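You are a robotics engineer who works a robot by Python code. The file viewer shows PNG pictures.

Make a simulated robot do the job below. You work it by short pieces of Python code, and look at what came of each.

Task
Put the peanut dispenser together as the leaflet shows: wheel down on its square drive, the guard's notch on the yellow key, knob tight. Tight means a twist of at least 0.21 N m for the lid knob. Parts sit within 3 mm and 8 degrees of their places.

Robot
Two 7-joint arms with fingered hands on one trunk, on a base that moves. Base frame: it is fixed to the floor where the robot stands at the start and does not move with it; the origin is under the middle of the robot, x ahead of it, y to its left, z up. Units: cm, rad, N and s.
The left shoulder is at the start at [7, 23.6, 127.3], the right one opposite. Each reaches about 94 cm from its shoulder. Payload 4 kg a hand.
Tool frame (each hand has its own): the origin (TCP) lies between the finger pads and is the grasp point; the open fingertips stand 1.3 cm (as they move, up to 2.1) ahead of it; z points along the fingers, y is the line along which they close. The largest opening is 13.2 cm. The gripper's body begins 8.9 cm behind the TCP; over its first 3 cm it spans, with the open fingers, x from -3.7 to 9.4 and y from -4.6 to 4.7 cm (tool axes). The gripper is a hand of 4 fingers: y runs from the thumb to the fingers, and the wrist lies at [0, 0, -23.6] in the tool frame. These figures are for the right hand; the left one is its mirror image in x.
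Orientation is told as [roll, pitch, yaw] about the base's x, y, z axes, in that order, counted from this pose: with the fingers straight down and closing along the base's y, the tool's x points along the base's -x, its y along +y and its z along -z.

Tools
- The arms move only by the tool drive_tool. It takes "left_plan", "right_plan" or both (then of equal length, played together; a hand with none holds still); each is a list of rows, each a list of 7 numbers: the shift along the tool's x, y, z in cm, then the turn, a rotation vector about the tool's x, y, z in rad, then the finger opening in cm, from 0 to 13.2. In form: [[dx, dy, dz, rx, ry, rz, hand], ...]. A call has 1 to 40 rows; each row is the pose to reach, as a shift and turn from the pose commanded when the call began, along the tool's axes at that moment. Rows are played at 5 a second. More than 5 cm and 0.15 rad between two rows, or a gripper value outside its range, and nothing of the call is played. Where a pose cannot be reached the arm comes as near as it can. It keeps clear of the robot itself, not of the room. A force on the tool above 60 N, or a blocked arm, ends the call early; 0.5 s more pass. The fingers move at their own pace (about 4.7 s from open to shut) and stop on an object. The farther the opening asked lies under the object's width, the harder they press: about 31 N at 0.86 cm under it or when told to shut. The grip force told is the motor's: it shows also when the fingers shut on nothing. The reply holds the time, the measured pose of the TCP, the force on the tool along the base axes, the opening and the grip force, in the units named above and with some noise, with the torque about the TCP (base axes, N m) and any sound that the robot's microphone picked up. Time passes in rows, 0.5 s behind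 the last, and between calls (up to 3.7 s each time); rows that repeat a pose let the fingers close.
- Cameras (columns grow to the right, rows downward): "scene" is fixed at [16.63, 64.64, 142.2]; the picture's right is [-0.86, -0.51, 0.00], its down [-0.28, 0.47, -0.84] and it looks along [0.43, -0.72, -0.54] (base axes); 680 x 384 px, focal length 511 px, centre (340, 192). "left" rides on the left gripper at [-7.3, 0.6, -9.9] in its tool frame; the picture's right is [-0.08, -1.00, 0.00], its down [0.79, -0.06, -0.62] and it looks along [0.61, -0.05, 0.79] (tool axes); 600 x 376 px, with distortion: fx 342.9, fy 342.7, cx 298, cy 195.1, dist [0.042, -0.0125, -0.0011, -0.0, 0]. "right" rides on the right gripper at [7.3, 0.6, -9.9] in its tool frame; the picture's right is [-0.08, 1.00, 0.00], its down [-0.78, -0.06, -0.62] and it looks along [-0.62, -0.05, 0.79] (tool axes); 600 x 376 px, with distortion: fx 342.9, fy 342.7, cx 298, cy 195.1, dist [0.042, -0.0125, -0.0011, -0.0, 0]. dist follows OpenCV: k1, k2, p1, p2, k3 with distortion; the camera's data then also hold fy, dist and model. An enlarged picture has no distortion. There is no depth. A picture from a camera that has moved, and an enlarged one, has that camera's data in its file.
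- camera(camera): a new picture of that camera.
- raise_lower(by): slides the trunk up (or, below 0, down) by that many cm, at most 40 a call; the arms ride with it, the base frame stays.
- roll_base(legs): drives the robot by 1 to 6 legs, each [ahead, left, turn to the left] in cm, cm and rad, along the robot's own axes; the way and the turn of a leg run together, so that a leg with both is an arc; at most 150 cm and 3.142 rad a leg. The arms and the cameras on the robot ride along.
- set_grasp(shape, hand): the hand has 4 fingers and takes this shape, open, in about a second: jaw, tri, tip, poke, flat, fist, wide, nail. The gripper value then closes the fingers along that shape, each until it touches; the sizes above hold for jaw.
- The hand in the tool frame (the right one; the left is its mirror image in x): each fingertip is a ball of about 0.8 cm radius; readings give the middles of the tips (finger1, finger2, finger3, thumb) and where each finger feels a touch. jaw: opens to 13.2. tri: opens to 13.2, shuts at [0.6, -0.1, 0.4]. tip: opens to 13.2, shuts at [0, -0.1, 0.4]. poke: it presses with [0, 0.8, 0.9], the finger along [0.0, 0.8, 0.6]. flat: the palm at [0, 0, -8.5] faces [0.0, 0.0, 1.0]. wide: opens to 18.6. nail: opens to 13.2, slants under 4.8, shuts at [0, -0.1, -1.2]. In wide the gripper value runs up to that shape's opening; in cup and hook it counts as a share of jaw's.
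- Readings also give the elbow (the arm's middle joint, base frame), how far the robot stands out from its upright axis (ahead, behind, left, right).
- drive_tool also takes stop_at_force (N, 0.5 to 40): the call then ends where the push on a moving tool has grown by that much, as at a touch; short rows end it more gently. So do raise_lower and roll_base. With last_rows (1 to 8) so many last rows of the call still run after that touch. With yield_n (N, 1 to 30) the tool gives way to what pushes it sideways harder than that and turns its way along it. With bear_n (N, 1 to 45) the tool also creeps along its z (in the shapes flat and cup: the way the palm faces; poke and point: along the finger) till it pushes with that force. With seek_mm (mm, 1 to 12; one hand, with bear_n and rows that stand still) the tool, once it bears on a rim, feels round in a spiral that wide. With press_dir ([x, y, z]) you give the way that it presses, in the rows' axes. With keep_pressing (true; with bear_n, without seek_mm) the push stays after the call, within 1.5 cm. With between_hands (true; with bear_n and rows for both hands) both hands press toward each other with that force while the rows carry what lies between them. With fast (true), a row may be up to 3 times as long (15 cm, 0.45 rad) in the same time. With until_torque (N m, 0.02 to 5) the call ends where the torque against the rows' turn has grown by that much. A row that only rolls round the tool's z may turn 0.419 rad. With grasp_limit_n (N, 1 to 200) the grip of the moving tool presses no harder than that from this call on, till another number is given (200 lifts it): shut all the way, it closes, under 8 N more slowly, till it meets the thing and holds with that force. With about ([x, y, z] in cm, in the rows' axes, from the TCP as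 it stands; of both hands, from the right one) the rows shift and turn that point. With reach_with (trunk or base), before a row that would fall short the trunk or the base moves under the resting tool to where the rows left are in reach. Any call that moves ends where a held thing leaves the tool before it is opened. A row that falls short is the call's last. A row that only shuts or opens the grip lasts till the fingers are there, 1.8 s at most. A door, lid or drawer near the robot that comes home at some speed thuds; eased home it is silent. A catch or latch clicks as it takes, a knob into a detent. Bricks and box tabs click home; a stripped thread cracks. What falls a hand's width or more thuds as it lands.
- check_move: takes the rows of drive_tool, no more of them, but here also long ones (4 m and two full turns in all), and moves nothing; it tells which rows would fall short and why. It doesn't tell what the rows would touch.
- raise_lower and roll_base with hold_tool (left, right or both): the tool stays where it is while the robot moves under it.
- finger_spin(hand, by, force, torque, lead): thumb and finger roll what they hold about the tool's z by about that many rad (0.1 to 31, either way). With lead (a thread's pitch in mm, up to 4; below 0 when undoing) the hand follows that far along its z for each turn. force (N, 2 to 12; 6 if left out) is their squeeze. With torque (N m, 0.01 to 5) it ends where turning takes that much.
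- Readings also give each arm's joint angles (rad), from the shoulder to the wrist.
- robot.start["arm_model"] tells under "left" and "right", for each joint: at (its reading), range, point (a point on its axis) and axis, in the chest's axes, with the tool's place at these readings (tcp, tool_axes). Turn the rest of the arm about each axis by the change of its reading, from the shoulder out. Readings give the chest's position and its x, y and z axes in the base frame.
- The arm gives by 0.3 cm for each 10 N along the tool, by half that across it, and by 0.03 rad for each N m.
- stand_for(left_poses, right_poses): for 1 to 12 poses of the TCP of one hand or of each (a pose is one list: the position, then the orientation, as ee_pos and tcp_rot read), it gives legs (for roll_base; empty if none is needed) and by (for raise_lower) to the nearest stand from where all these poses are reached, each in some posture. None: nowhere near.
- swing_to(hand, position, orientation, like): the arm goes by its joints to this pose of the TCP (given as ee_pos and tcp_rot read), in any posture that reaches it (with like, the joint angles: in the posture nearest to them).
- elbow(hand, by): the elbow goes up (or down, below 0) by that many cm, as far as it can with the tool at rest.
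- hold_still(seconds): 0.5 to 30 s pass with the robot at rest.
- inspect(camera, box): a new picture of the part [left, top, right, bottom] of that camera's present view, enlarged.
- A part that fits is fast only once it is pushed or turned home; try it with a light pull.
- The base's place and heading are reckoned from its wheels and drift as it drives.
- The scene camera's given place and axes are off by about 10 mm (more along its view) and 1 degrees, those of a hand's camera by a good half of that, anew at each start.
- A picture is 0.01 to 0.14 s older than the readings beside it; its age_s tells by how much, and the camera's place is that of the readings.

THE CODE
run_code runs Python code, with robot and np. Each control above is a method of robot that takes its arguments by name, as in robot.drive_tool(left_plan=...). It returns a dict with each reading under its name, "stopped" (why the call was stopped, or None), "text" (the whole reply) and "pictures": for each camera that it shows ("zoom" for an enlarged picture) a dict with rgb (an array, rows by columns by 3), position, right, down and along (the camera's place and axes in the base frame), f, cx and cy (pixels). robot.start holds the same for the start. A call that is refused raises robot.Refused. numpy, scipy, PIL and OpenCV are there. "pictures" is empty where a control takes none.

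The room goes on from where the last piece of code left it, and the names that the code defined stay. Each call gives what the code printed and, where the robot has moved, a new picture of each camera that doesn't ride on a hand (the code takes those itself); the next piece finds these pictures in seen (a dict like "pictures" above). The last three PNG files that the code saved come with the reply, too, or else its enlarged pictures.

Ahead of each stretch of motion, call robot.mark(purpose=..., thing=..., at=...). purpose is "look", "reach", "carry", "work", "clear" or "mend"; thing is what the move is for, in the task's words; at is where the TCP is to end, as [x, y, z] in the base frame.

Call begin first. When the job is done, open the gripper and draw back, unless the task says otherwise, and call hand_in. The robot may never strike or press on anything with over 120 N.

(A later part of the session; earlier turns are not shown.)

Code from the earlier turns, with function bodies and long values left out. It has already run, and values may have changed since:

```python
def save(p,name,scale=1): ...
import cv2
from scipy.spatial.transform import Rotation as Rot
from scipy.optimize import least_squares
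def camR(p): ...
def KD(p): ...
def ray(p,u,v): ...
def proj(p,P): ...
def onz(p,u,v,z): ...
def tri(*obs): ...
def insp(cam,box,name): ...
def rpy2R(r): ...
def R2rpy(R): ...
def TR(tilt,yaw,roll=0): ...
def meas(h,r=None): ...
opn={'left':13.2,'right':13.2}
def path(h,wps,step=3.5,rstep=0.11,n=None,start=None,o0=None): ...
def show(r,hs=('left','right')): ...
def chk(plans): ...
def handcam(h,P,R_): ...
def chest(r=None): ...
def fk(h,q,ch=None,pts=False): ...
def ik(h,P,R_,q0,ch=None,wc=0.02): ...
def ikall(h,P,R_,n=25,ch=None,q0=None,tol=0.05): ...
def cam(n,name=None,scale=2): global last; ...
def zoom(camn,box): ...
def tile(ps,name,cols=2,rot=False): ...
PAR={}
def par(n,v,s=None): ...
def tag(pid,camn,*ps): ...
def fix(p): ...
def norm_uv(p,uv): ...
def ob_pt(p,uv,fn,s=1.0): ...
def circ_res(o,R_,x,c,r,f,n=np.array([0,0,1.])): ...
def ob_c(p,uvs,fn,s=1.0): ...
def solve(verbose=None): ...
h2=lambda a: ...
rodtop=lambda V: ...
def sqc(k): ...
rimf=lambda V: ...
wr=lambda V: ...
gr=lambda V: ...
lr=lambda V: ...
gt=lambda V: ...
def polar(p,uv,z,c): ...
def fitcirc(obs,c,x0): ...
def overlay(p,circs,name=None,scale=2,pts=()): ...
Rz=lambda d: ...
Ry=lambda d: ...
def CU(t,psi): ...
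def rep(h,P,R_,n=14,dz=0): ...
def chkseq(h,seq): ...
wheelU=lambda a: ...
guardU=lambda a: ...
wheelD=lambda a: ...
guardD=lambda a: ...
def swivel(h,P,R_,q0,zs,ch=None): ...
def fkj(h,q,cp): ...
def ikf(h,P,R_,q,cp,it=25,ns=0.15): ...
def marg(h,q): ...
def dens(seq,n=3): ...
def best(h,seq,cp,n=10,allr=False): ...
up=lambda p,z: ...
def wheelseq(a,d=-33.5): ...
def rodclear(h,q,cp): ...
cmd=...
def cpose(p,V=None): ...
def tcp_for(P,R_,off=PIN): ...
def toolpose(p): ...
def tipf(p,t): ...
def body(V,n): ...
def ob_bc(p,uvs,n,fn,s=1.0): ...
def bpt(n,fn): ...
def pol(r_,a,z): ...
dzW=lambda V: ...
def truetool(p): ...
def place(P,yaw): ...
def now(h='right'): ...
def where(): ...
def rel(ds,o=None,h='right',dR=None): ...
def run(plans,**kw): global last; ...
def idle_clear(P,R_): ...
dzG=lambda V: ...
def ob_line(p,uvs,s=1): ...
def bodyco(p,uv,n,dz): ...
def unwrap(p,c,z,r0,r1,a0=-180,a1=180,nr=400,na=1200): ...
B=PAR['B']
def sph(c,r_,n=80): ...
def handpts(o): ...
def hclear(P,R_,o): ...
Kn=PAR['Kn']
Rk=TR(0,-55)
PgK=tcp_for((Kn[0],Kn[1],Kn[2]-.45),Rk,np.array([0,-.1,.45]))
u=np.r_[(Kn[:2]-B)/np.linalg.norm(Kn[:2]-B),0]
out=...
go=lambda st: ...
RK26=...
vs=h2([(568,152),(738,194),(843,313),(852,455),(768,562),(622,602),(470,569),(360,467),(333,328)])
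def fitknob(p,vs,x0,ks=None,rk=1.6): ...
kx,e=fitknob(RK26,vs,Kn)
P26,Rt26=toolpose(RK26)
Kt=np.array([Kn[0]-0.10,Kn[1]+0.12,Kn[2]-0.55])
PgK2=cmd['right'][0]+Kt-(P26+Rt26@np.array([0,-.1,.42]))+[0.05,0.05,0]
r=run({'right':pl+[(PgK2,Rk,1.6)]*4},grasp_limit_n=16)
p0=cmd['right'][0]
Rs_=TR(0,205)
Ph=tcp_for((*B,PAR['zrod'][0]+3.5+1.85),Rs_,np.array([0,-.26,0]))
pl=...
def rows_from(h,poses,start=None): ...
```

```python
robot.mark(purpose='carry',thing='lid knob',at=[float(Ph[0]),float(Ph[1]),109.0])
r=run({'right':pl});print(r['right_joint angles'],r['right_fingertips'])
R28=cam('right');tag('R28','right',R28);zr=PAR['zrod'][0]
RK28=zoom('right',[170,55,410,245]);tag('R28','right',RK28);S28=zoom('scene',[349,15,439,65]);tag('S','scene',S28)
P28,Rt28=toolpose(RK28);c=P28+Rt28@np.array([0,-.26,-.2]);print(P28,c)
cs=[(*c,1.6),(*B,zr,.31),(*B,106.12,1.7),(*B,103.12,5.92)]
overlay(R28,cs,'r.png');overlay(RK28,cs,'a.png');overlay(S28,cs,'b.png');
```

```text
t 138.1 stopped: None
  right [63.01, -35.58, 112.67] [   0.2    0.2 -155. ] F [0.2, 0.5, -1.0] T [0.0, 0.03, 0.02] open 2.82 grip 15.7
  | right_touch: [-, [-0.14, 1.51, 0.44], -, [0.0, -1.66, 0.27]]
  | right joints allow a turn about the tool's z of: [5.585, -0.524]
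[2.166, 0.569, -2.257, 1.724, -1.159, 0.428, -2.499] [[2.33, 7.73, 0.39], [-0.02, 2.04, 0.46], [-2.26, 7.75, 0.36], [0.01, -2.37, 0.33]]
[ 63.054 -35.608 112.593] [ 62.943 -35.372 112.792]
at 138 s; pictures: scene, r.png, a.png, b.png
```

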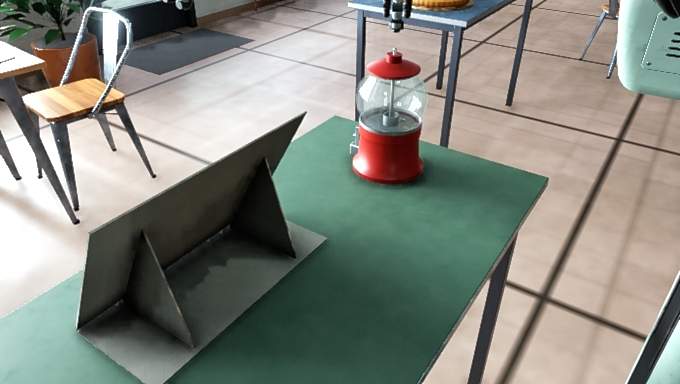

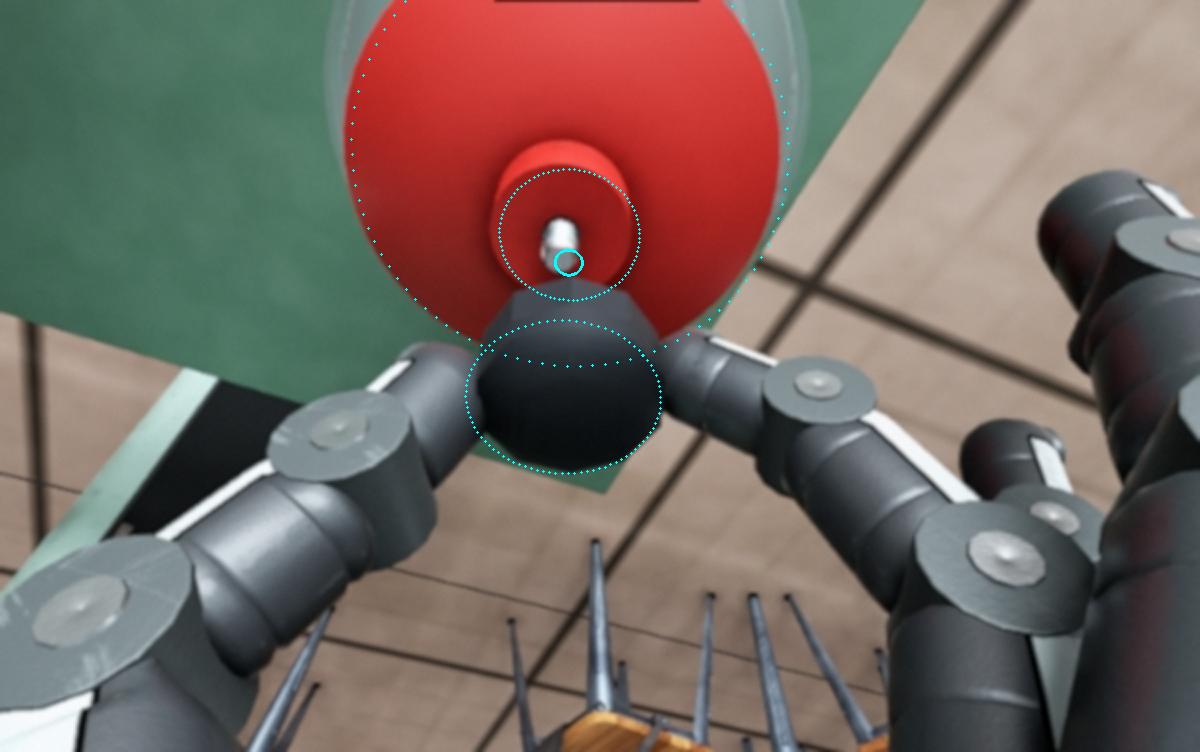

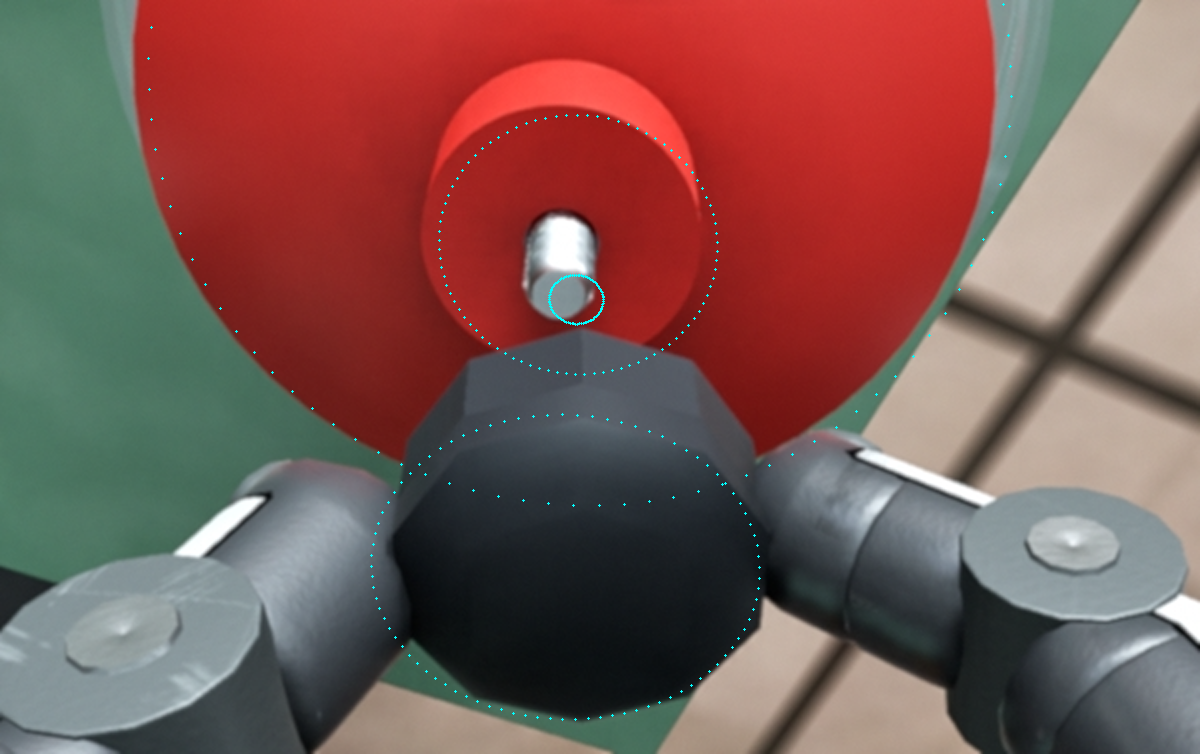

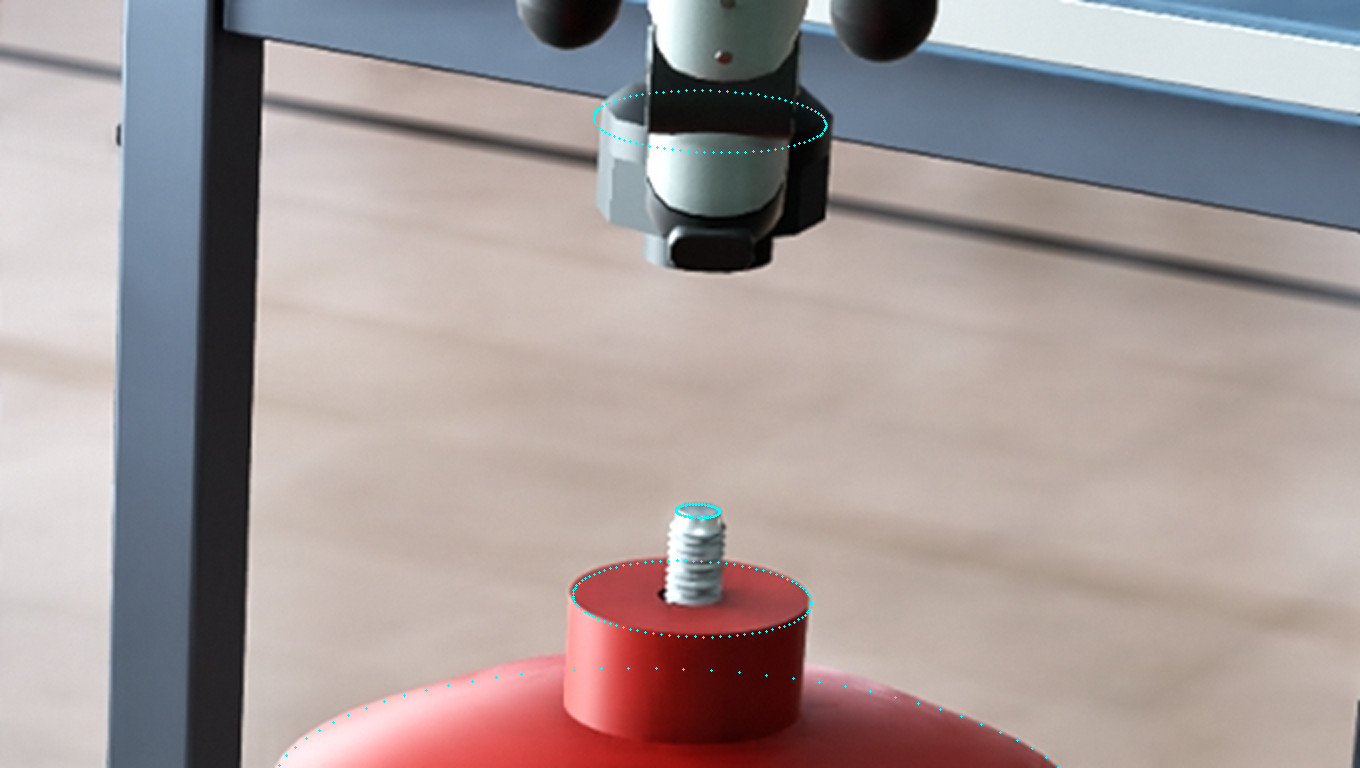

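```python
RK28b=zoom('right',[195,115,375,245]);tag('R28','right',RK28b)
def bright(p,name,g=0.5,scale=2):
    q=dict(p);q['rgb']=(255*(np.asarray(p['rgb'])/255.)**g);save(q,name,scale)
bright(RK28b,'a.png')
S28b=zoom('scene',[360,15,430,60]);tag('S','scene',S28b);bright(S28b,'b.png',0.7)
```

```text
at 138 s; pictures: a.png, b.png
```

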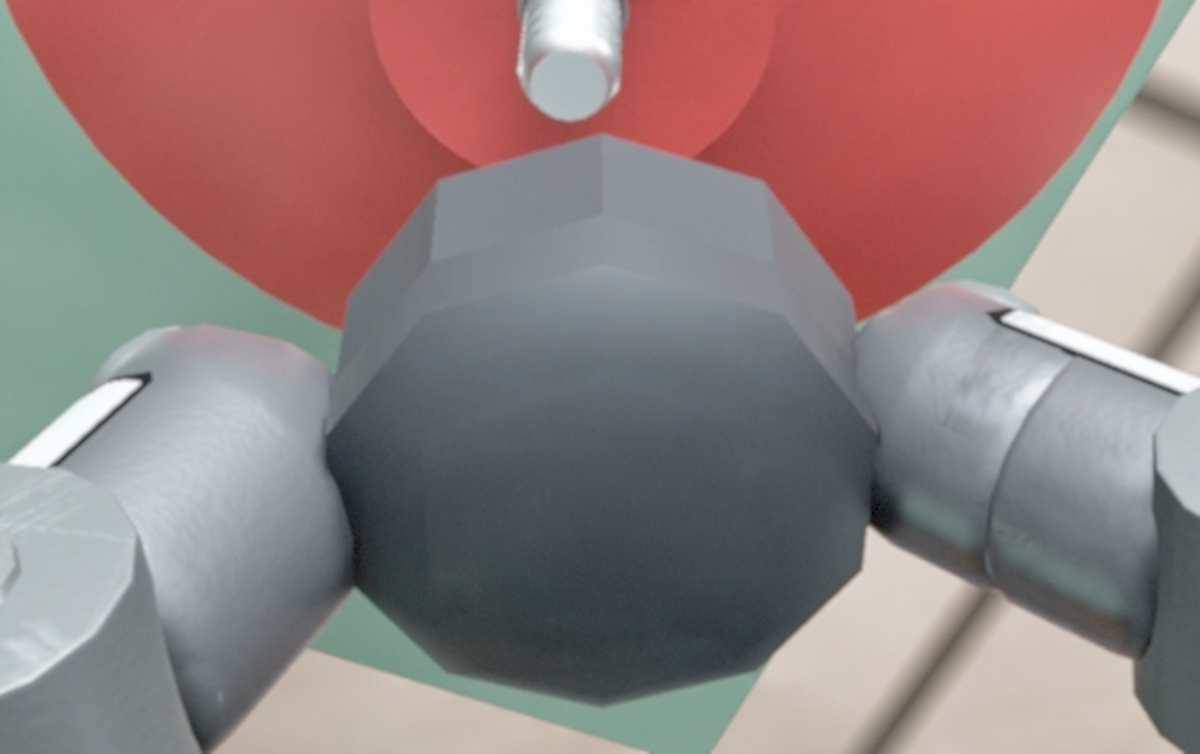

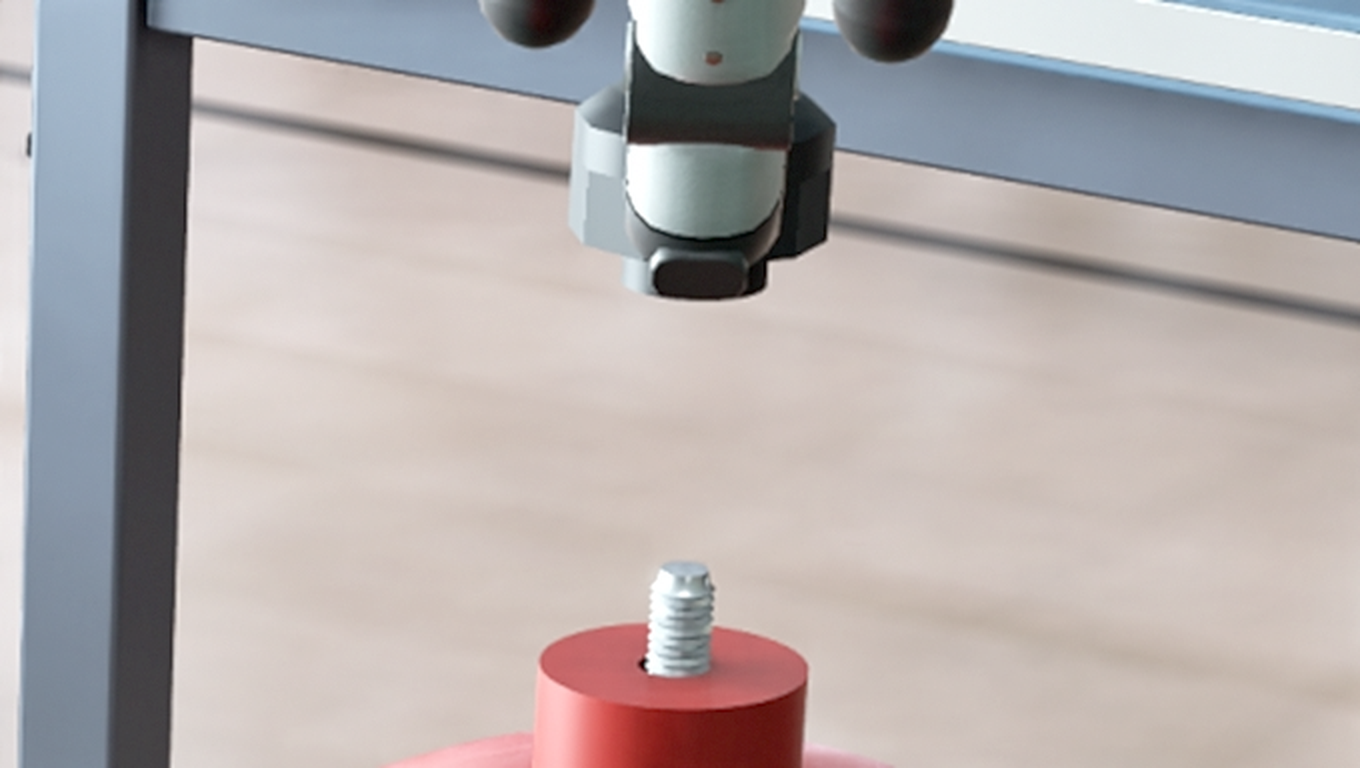

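```python
par('p_R28',np.zeros(6),[.15,.15,.15,.004,.004,.004]);par('hK',[*c,0,0,np.radians(25)]);par('Kd',[1.6,1.4,2.0,.88],[.015,.05,.05,.05]);par('Lt',[*B,106.15])
for k,uv in ((0,(604,265)),(1,(779,313)),(2,(877,434)),(3,(862,568)),(4,(759,668)),(5,(604,706)),(6,(451,671)),(8,(326,440)),(9,(425,316))):
    ob_pt(RK28b,h2(uv),bpt('hK',lambda V,k=k:pol(V['Kd'][0],-36*k,0)),1.2)
for k,uv in ((0,(603,132)),(1,(764,179)),(2,(853,300)),(8,(347,302)),(9,(438,181))):
    ob_pt(RK28b,h2(uv),bpt('hK',lambda V,k=k:pol(V['Kd'][0],-36*k,-V['Kd'][1])),1.2)
ob_pt(RK28b,h2((569,85.5)),rodtop,1)
for k,z,uv in ((0,0,(576,111)),(5,0,(836,123)),(0,1,(569,222)),(5,1,(828,233)),(1,1,(583,243))):
    ob_pt(S28b,h2(uv),bpt('hK',lambda V,k=k,z=z:pol(V['Kd'][0],36*k,-z*V['Kd'][1])),1.2)
ob_bc(S28b,h2([(623,279),(767,285),(700,301)]),'hK',lambda V:(-V['Kd'][2],V['Kd'][3]),.7)
ob_c(S28b,h2([(538,661),(808,670),(673,709),(625,624)]),lambda V:[*V['Lt'],V['Lr'][2]],1)
ob_c(RK28,h2([(422,233),(701,238),(560,105),(460,324),(660,330)]),lambda V:[*V['Lt'],V['Lr'][2]],1)
solve(['B','hK','p_R28','Kd','Lt','m_r','zr']);B=PAR['B'];zr=PAR['zrod'][0]
Pt,Rt=truetool(RK28b);cw,Rb=body(PAR,'hK');print(Pt,np.degrees(R2rpy(Rt)),cmd['right'][0],'in tool',Rt.T@(cw-Pt),Rt.T@Rb[:,2],'tilt',np.degrees(PAR['hK'][3:]));print('bottom off',cw-2*Rb[:,2]-[*B,zr])
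```

```text
rms per obs [0.4, 0.0, 0.6, 1.0, 0.4, 0.7, 0.9, 1.0, 0.8, 1.4, 0.2, 0.1, 0.7, 1.1, 1.4, 0.8, 0.4, 0.2, 0.0, 0.3, 1.0, 0.7, 0.1, 0.5, 0.1, 0.2, 0.1, 0.5, 0.6, 0.2, 1.0, 0.4, 0.1, 0.5, 0.3, 0.3, 0.5, 0.4, 0.3, 0.3, 0.1, 0.5, 1.0, 0.4, 0.2, 0.5, 0.4, 0.2, 0.5, 0.4, 0.1, 0.1, 0.3, 0.1, 0.8, 1.0, 0.2, 0.5, 0.4, 0.1, 0.1, 0.4, 0.6, 0.9, 1.8, 0.6, 1.4, 0.8, 0.6, 0.6, 0.6, 0.7, 0.9, 0.3, 1.0, 0.3, 0.2, 0.8, 0.4, 0.7, 0.8, 0.6, 1.0, 1.2, 1.8, 0.8, 0.9, 0.6, 0.4, 0.5, 0.6, 0.5, 0.1, 0.6, 0.6, 1.4, 1.2, 0.6, 0.3, 0.3, 0.2, 0.1, 0.4, 0.3, 0.6, 0.2, 0.5, 0.2, 0.9, 0.2, 0.5, 0.4, 1.2, 0.9, 1.3, 0.7, 0.6, 0.5, 1.1, 0.4, 0.3, 0.6, 0.6, 0.4, 0.1, 0.5, 0.5, 0.4, 0.7, 0.3, 0.4, 0.7, 0.9, 0.6, 1.4, 1.2, 0.8, 1.0, 0.8, 0.6, 1.0, 0.2, 0.3, 1.6, 0.4, 0.5, 0.2, 0.2]
m_right [ 0.135 -0.344  0.851 -0.007 -0.011  0.001] +- [0.04  0.045 0.048 0.001 0.002 0.002]
B [ 62.742 -35.382] +- [0.046 0.048]
zrod [107.382] +- [0.057]
p_R28 [ 0.138  0.072 -0.035  0.    -0.001  0.   ] +- [0.084 0.065 0.078 0.003 0.004 0.004]
hK [ 62.984 -35.687 112.872   0.024   0.005   0.348] +- [0.047 0.053 0.059 0.006 0.005 0.005]
Kd [1.605 1.383 2.012 0.888] +- [0.008 0.014 0.021 0.012]
Lt [ 62.793 -35.362 106.151] +- [0.049 0.052 0.06 ]
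[ 63.071 -35.767 112.668] [   0.204    0.331 -155.03 ] [ 62.868 -35.638 112.728] in tool [-0.044 -0.108 -0.204] [ 0.001  0.028 -1.   ] tilt [ 1.373  0.315 19.966]
bottom off [ 0.231 -0.257  3.49 ]
at 138 s; pictures: none, as the robot has not moved
```

```python
hold_p=Rt.T@(cw-Pt);hold_R=Rt.T@Rb;kb=Rt.T@(cw-2*Rb[:,2]-Pt)
p0,Rc=cmd['right'];Rn=Rot.from_rotvec(np.radians([-1.2,-0.3,0])).as_matrix()@Rc
Pn=p0+(Rc-Rn)@kb+np.array([*B,zr+0.6])-(cw-2*Rb[:,2])
r=run({'right':path('right',[(Pn,Rn,1.6)],step=0.9)});c,Rb=where()
RK29=zoom('right',[195,115,375,245]);tag('R29','right',RK29);bright(RK29,'a.png')
R29=zoom('right',[130,0,440,245]);tag('R29','right',R29);save(R29,'r.png',2)
S29=zoom('scene',[360,25,430,70]);tag('S','scene',S29);bright(S29,'b.png',0.7)
```

```text
t 139.6 stopped: None
  right [62.6, -35.39, 109.83] [   1.4    0.1 -154.6] F [-0.1, 0.5, -0.3] T [0.01, -0.02, -0.01] open 2.82 grip 15.7
  | right_touch: [-, [-0.13, 1.55, 0.5], -, [0.03, -1.73, 0.24]]
  | right joints allow a turn about the tool's z of: [5.585, -0.524]
part [ 62.591 -35.231 110.01 ] off rod [-0.151  0.151] rpy [ 0.261 -0.101 20.126]
at 140 s; pictures: scene, a.png, r.png, b.png
```

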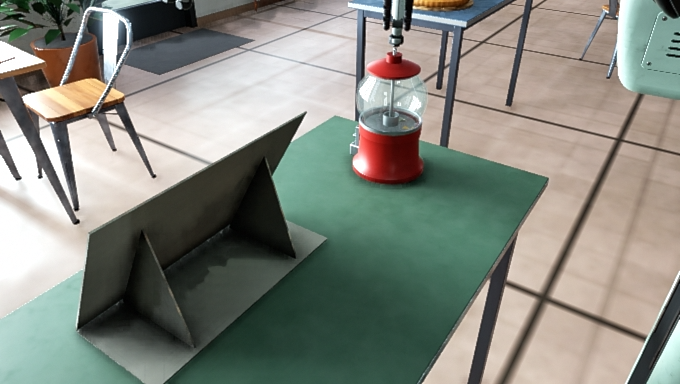

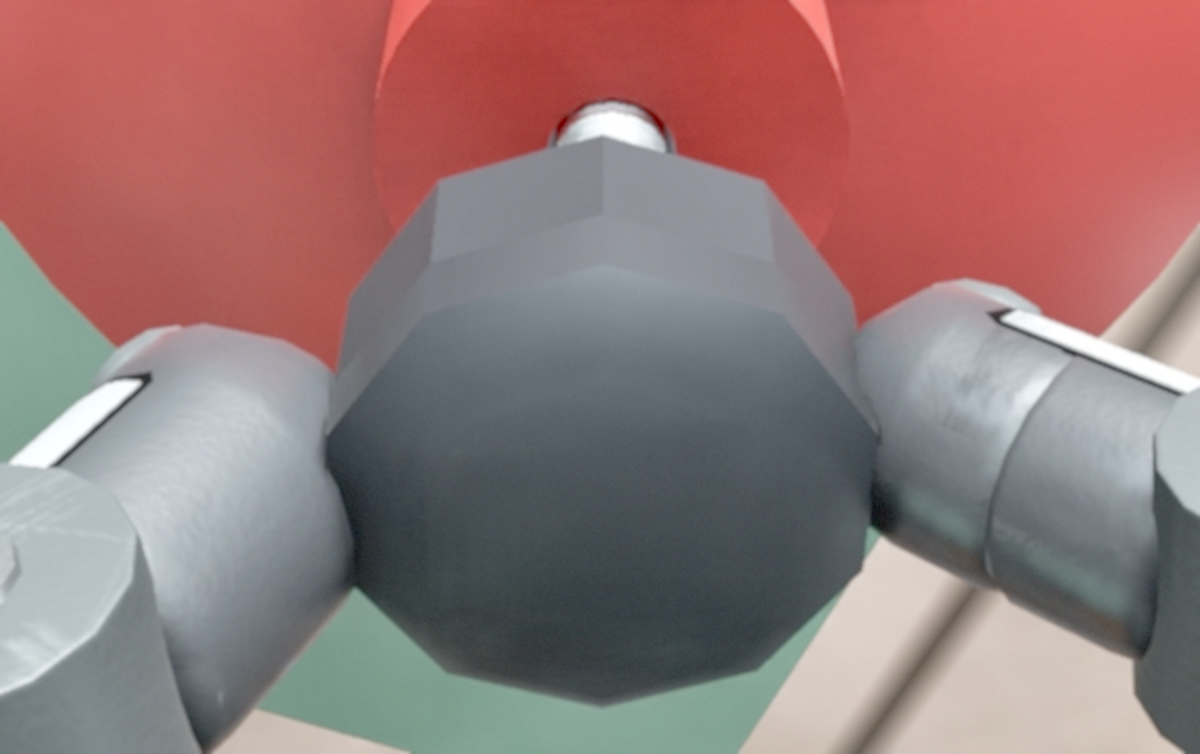

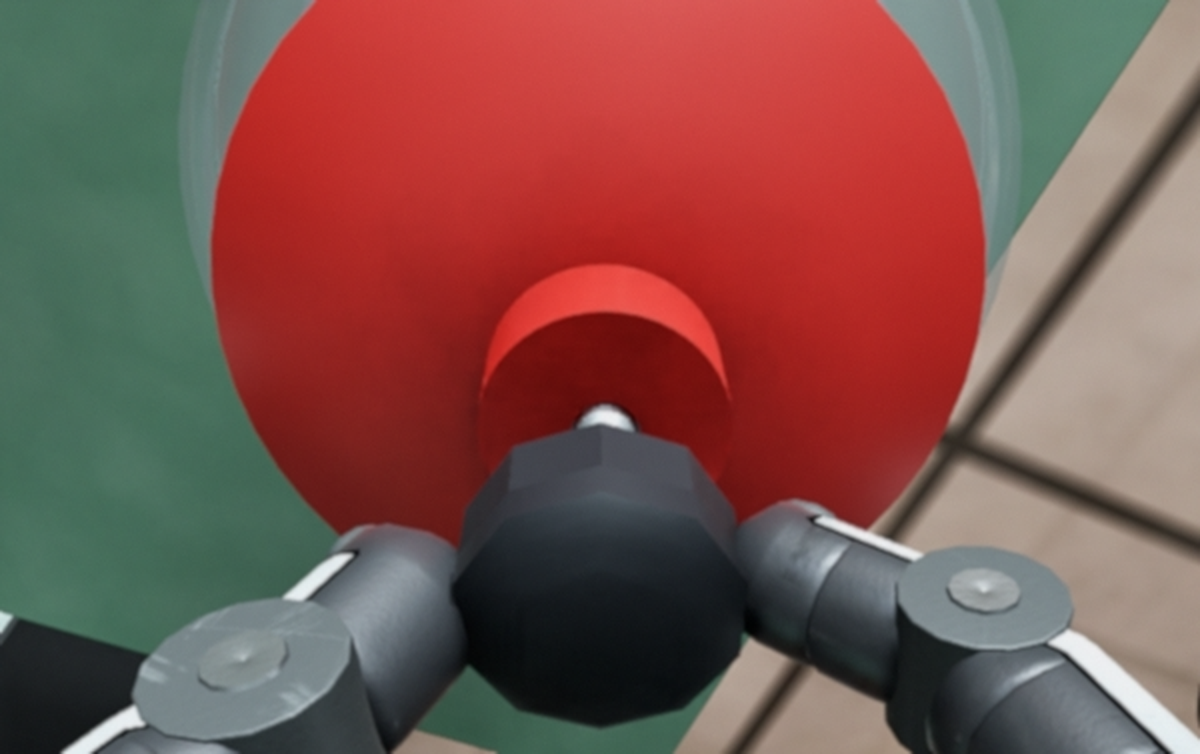

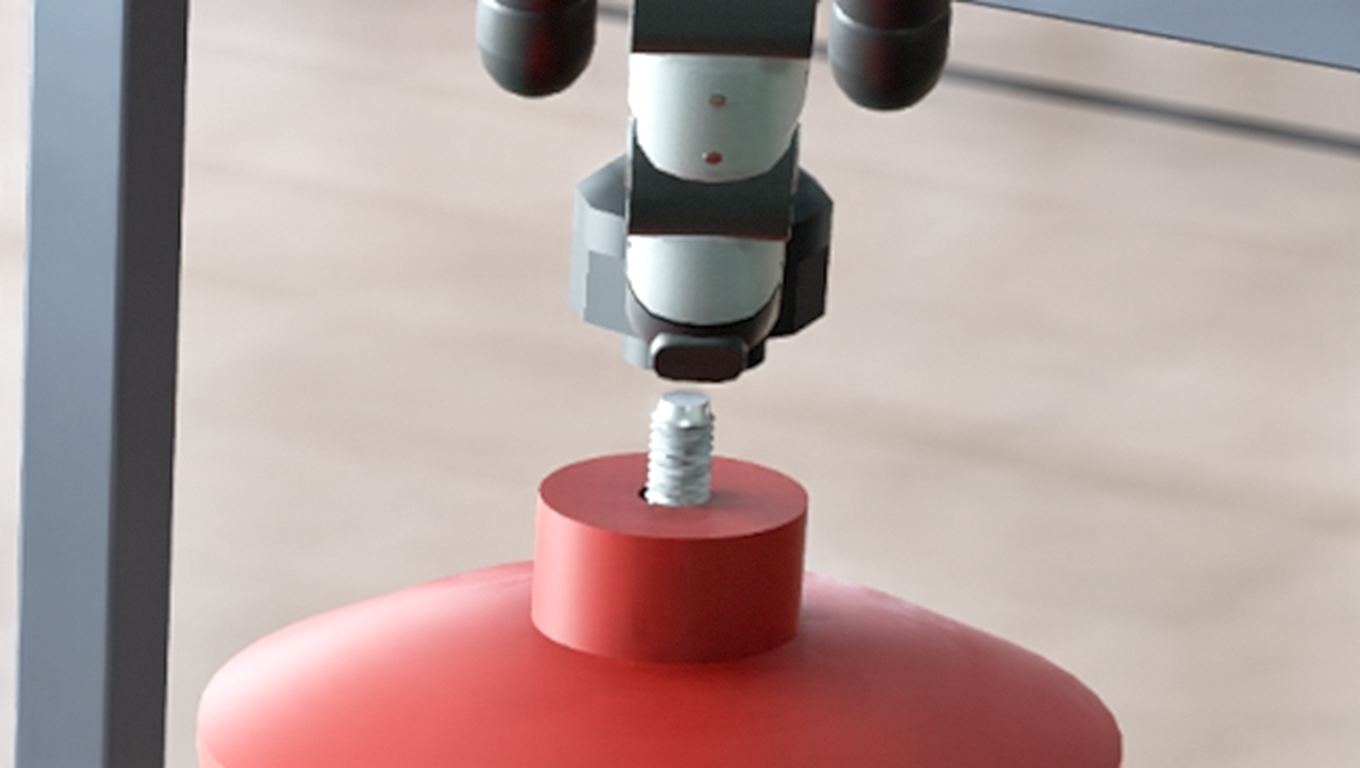

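```python
P29,Rt29=toolpose(RK29);kbw=P29+Rt29@kb
o,d=ray(fix(RK29),*h2((612,140)));n=np.array([-d[1],d[0],0]);n/=np.linalg.norm(n);e1_=(kbw-o)@n
n2=np.array([-0.908,-0.419,0]);off=np.linalg.solve(np.array([n[:2],n2[:2]]),[e1_,0.085]);print('off',off)
zs=np.arange(0.1,1.55,0.12);cx,cy=-off*0.8
r=run({'right':rel([(cx,cy,-z) for z in zs])},stop_at_force=3);c,Rb=where()
RK30=zoom('right',[195,115,375,245]);tag('R30','right',RK30);bright(RK30,'a.png')
S30=zoom('scene',[360,25,430,70]);tag('S','scene',S30);bright(S30,'b.png',0.7)
```

```text
off [-0.115  0.046]
t 143.0 stopped: stopped in row 13 (right hand): the force on the tool changed by as much as was asked; the commanded pose now lies on the row's line, as far along as the tool got
  right [62.68, -35.33, 108.44] [   1.4    0.1 -154.6] F [-0.3, 0.6, 0.0] T [-0.01, 0.05, 0.0] open 2.8 grip 16.1
  | right_touch: [-, [-0.07, 1.49, 0.41], -, [0.06, -1.61, 0.27]]
  | right joints allow a turn about the tool's z of: [5.585, -0.524]
  | stopped in row 13 (right hand): the force on the tool changed by as much as was asked; the commanded pose now lies on the row's line, as far along as the tool got
part [ 62.58  -35.206 108.523] off rod [-0.162  0.176] rpy [ 0.164 -0.231 20.187]
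at 143 s; pictures: scene, a.png, b.png
```

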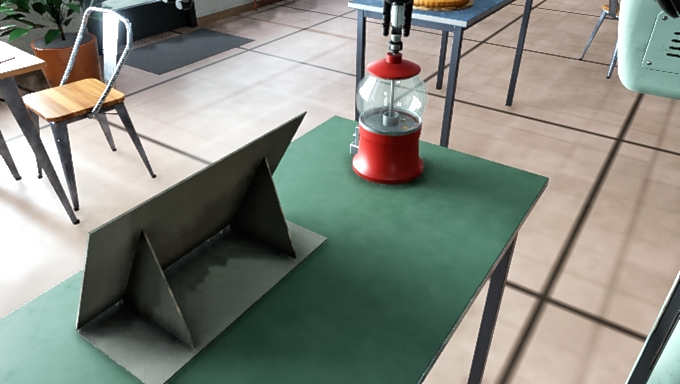

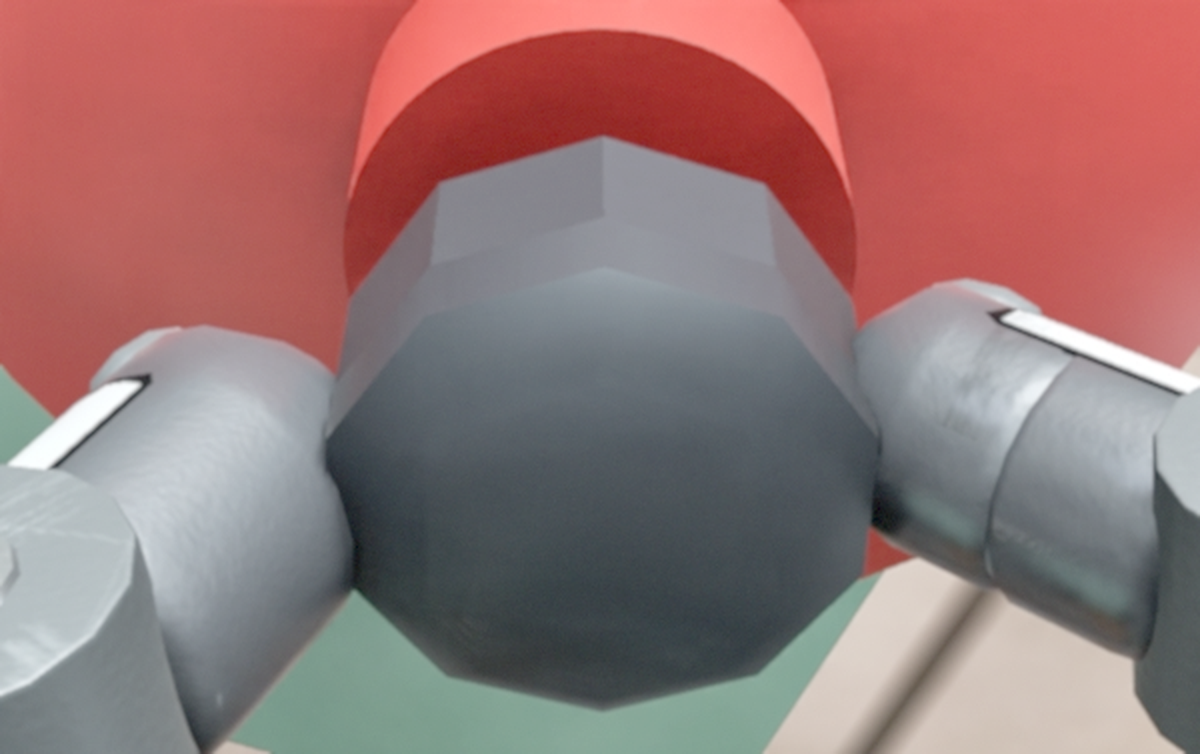

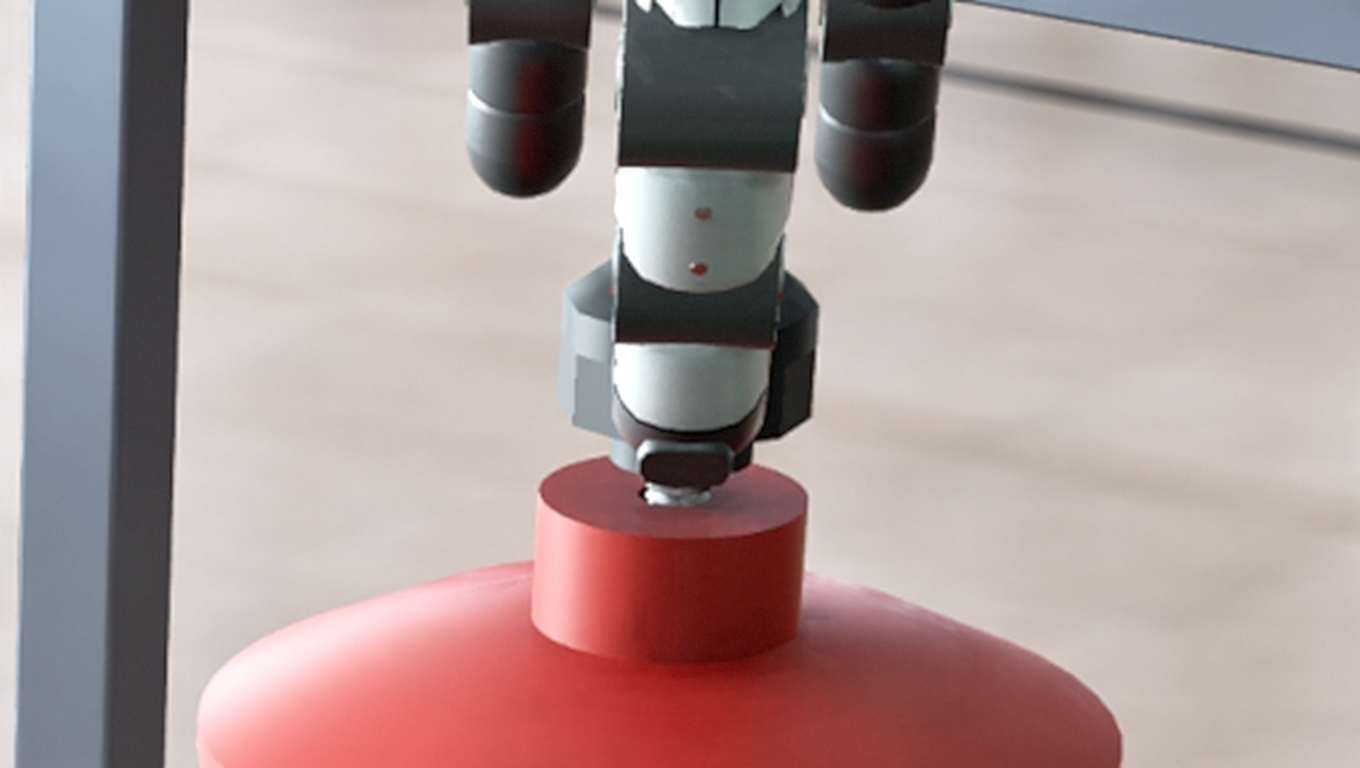

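```python
p0,Rc=cmd['right'];ax=p0+Rc@kb
robot.mark(purpose='work',thing='lid knob',at=[float(p0[0]),float(p0[1]),float(p0[2]-0.4)])
angs=np.cumsum(np.r_[0.06,0.11,np.full(35,0.146),0.08])
pl=[(ax+Rz(-np.degrees(a))@(p0-ax),Rz(-np.degrees(a))@Rc,1.6) for a in angs]
r=run({'right':pl},bear_n=3,until_torque=0.2);print(r['right_joint angles'],r['right_fingertips']);c,Rb=where()
RK31=zoom('right',[195,115,375,245]);tag('R31','right',RK31);bright(RK31,'a.png')
S31=zoom('scene',[360,25,430,70]);tag('S','scene',S31);bright(S31,'b.png',0.7)
```

```text
t 150.9 stopped: None
  right [62.78, -35.25, 108.34] [   1.4   -0.2 -101.9] F [1.6, -1.3, 0.6] T [0.0, 0.04, 0.0] open 2.7 grip 16.6
  | right_touch: [-, [-0.18, 1.47, 0.48], -, [0.01, -1.69, 0.3]]
  | right joints allow a turn about the tool's z of: [0.175, -5.934]
[1.758, 0.682, -1.754, 1.679, -1.484, 0.11, 2.773] [[2.33, 7.73, 0.39], [-0.02, 2.04, 0.46], [-2.26, 7.75, 0.36], [-0.06, -2.25, 0.34]]
part [ 62.602 -35.245 108.433] off rod [-0.14   0.137] rpy [ 0.246  0.157 72.873]
at 151 s; pictures: scene, a.png, b.png
```

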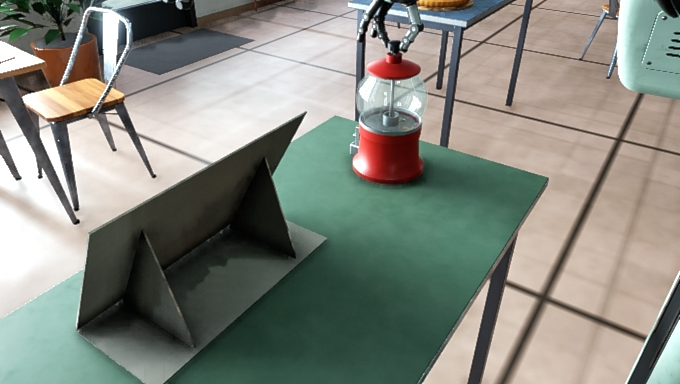

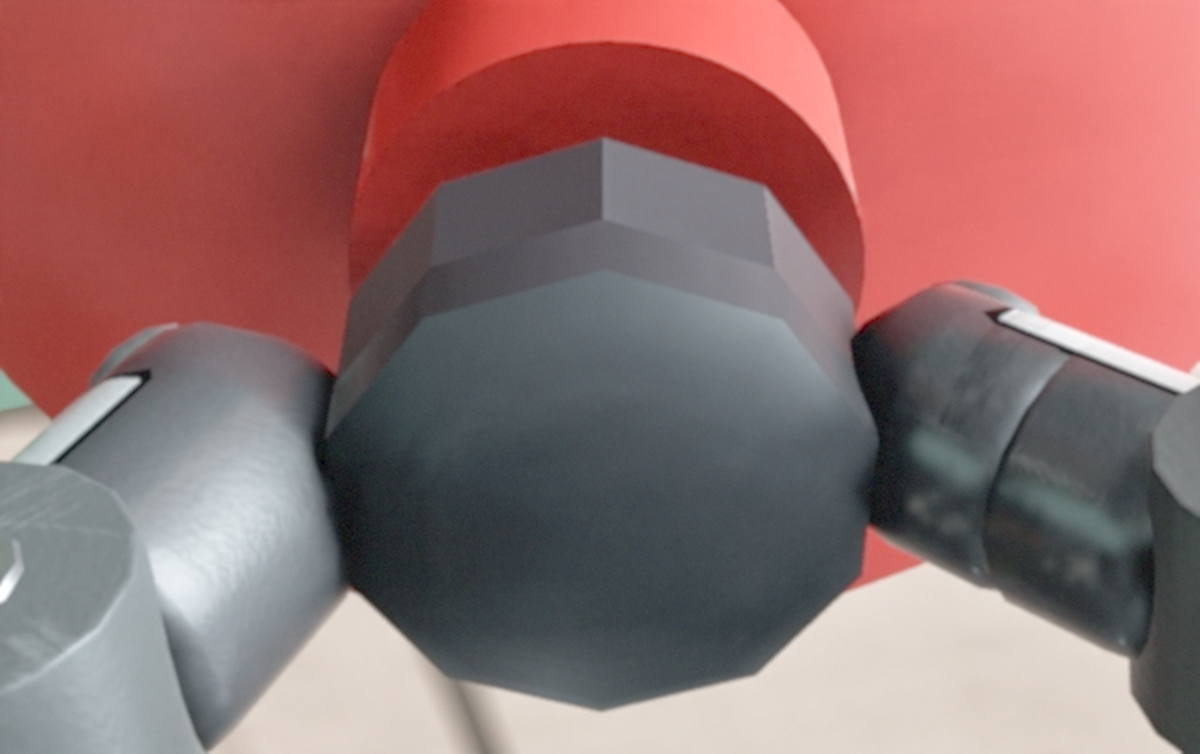

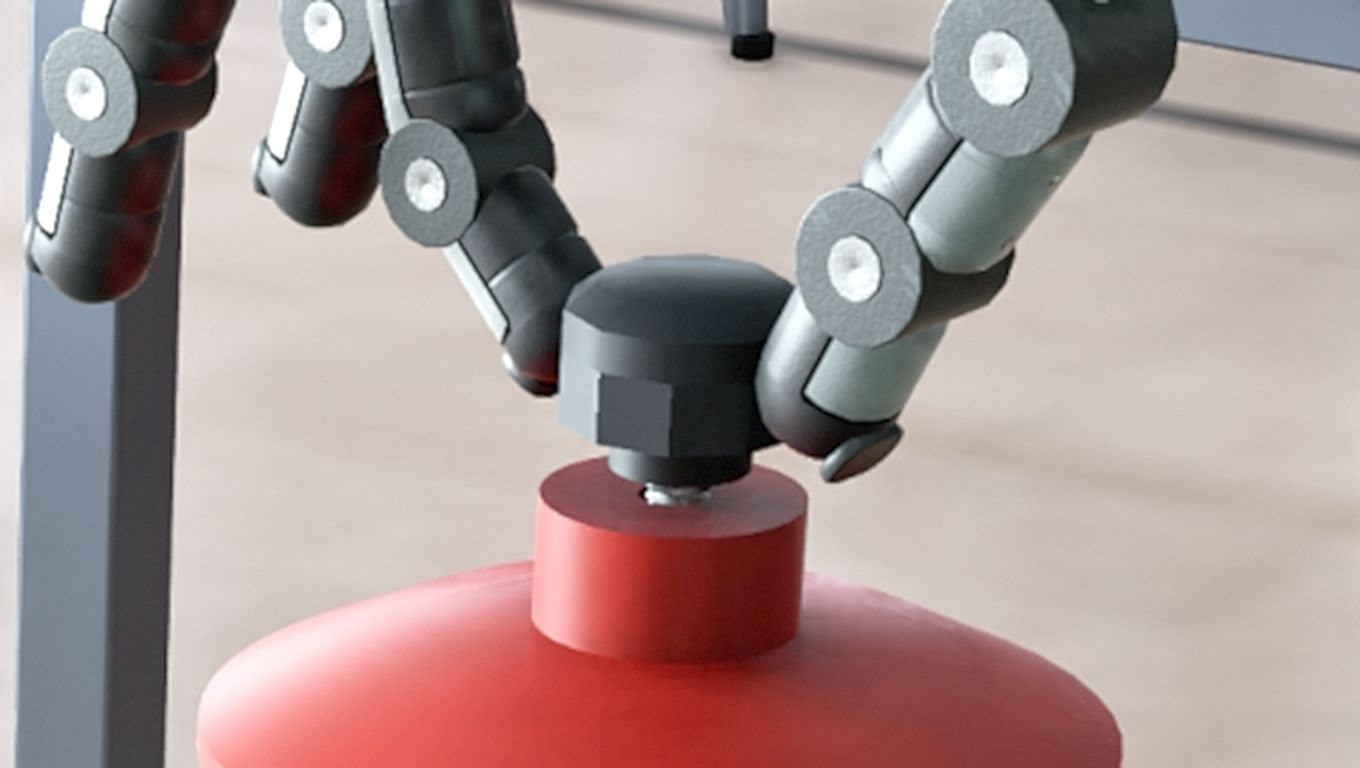

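```python
def gap(name=None):
    S=zoom('scene',[360,25,430,70]);tag('S','scene',S);q=fix(S);o=q['position'];a0=np.arctan2(*(o[:2]-B)[::-1])
    zs=np.arange(106.0,107.0,0.01);im=np.asarray(S['rgb']).astype(np.float32)[...,0];res=[]
    for da in np.radians([-40,-30,-20,0,20,30,40]):
        uv=proj(q,np.c_[np.full(len(zs),B[0]+.888*np.cos(a0+da)),np.full(len(zs),B[1]+.888*np.sin(a0+da)),zs]).astype(np.float32)
        v=cv2.remap(im,uv[None,:,0],uv[None,:,1],cv2.INTER_LINEAR)[0];g=np.convolve(-np.gradient(v),np.ones(5),'same');res.append(zs[g.argmax()]-PAR['Lt'][2])
    if name: bright(S,name,0.7)
    print('gap',np.round(res,2));return float(np.median(res))
gap()
def regrip(shift=(0,0,0),back=288):
    p0,Rc=cmd['right'];yaw=np.degrees(R2rpy(Rc)[2]);p=p0+np.array(shift)
    w=np.r_[0.5,np.ones(12),0.5];a=np.cumsum(w)/w.sum()*back
    pl=[(p0,Rc,4.4),(p,TR(0,yaw),4.4)]+[(p,TR(0,yaw+x),4.4) for x in a];pl+=[(p,pl[-1][1],1.6)]*2
    return run({'right':pl})
def turn(deg,step=0.38,tq=0.15,bear=2):
    p0,Rc=cmd['right'];n=int(np.ceil(np.radians(deg)/step));w=np.r_[0.5,np.ones(n-1),0.5];a=np.cumsum(w)/w.sum()*deg
    return run({'right':[(p0,Rc@Rz(x),opn['right']) for x in a]},until_torque=tq,**({'bear_n':bear} if bear else {}))
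r=regrip((-0.08,-0.03,0));print(r['right_joint angles'],r['right_fingertips'])
RK=zoom('right',[195,115,375,245]);bright(RK,'a.png',scale=1)
if not r['stopped'] and r['right_finger_force']>6:
    r=turn(288);print(r['right_joint angles'],r['right_fingertips']);gap('b.png')
    RK=zoom('right',[195,115,375,245]);bright(RK,'c.png',scale=1)
```

```text
gap [0.75 0.18 0.31 0.37 0.33 0.38 0.4 ]
t 157.4 stopped: None
  right [62.64, -35.33, 108.26] [   0.1    0.2 -173.9] F [1.0, 0.0, 0.3] T [0.01, 0.02, 0.04] open 2.78 grip 16.1
  | left_mean force: [-0.12, -0.26, -0.1]
  | right_mean force: [0.68, -0.21, -0.24]
  | right_touch: [-, [-0.1, 1.56, 0.43], -, [0.02, -1.65, 0.3]]
  | right joints allow a turn about the tool's z of: [5.236, -0.873]
[2.051, 0.586, -2.215, 1.728, -1.148, 0.33, -2.162] [[2.38, 8.09, 0.35], [0.02, 2.11, 0.53], [-2.28, 8.66, -0.02], [-0.05, -2.28, 0.26]]
t 161.0 stopped: None
  right [62.64, -35.4, 108.0] [   0.3   -0.1 -101.8] F [1.0, -0.7, 1.8] T [-0.02, -0.02, 0.01] open 2.74 grip 15.8
  | right_touch: [-, [-0.05, 1.49, 0.36], -, [0.09, -1.65, 0.17]]
  | right joints allow a turn about the tool's z of: [0.175, -5.934]
[1.754, 0.677, -1.759, 1.663, -1.484, 0.124, 2.758] [[2.36, 8.0, 0.3], [0.02, 2.11, 0.53], [-2.3, 8.1, 0.12], [-0.05, -2.28, 0.26]]
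gap [0.65 0.18 0.29 0.24 0.19 0.28 0.29]
at 161 s; pictures: scene, a.png, b.png, c.png
```

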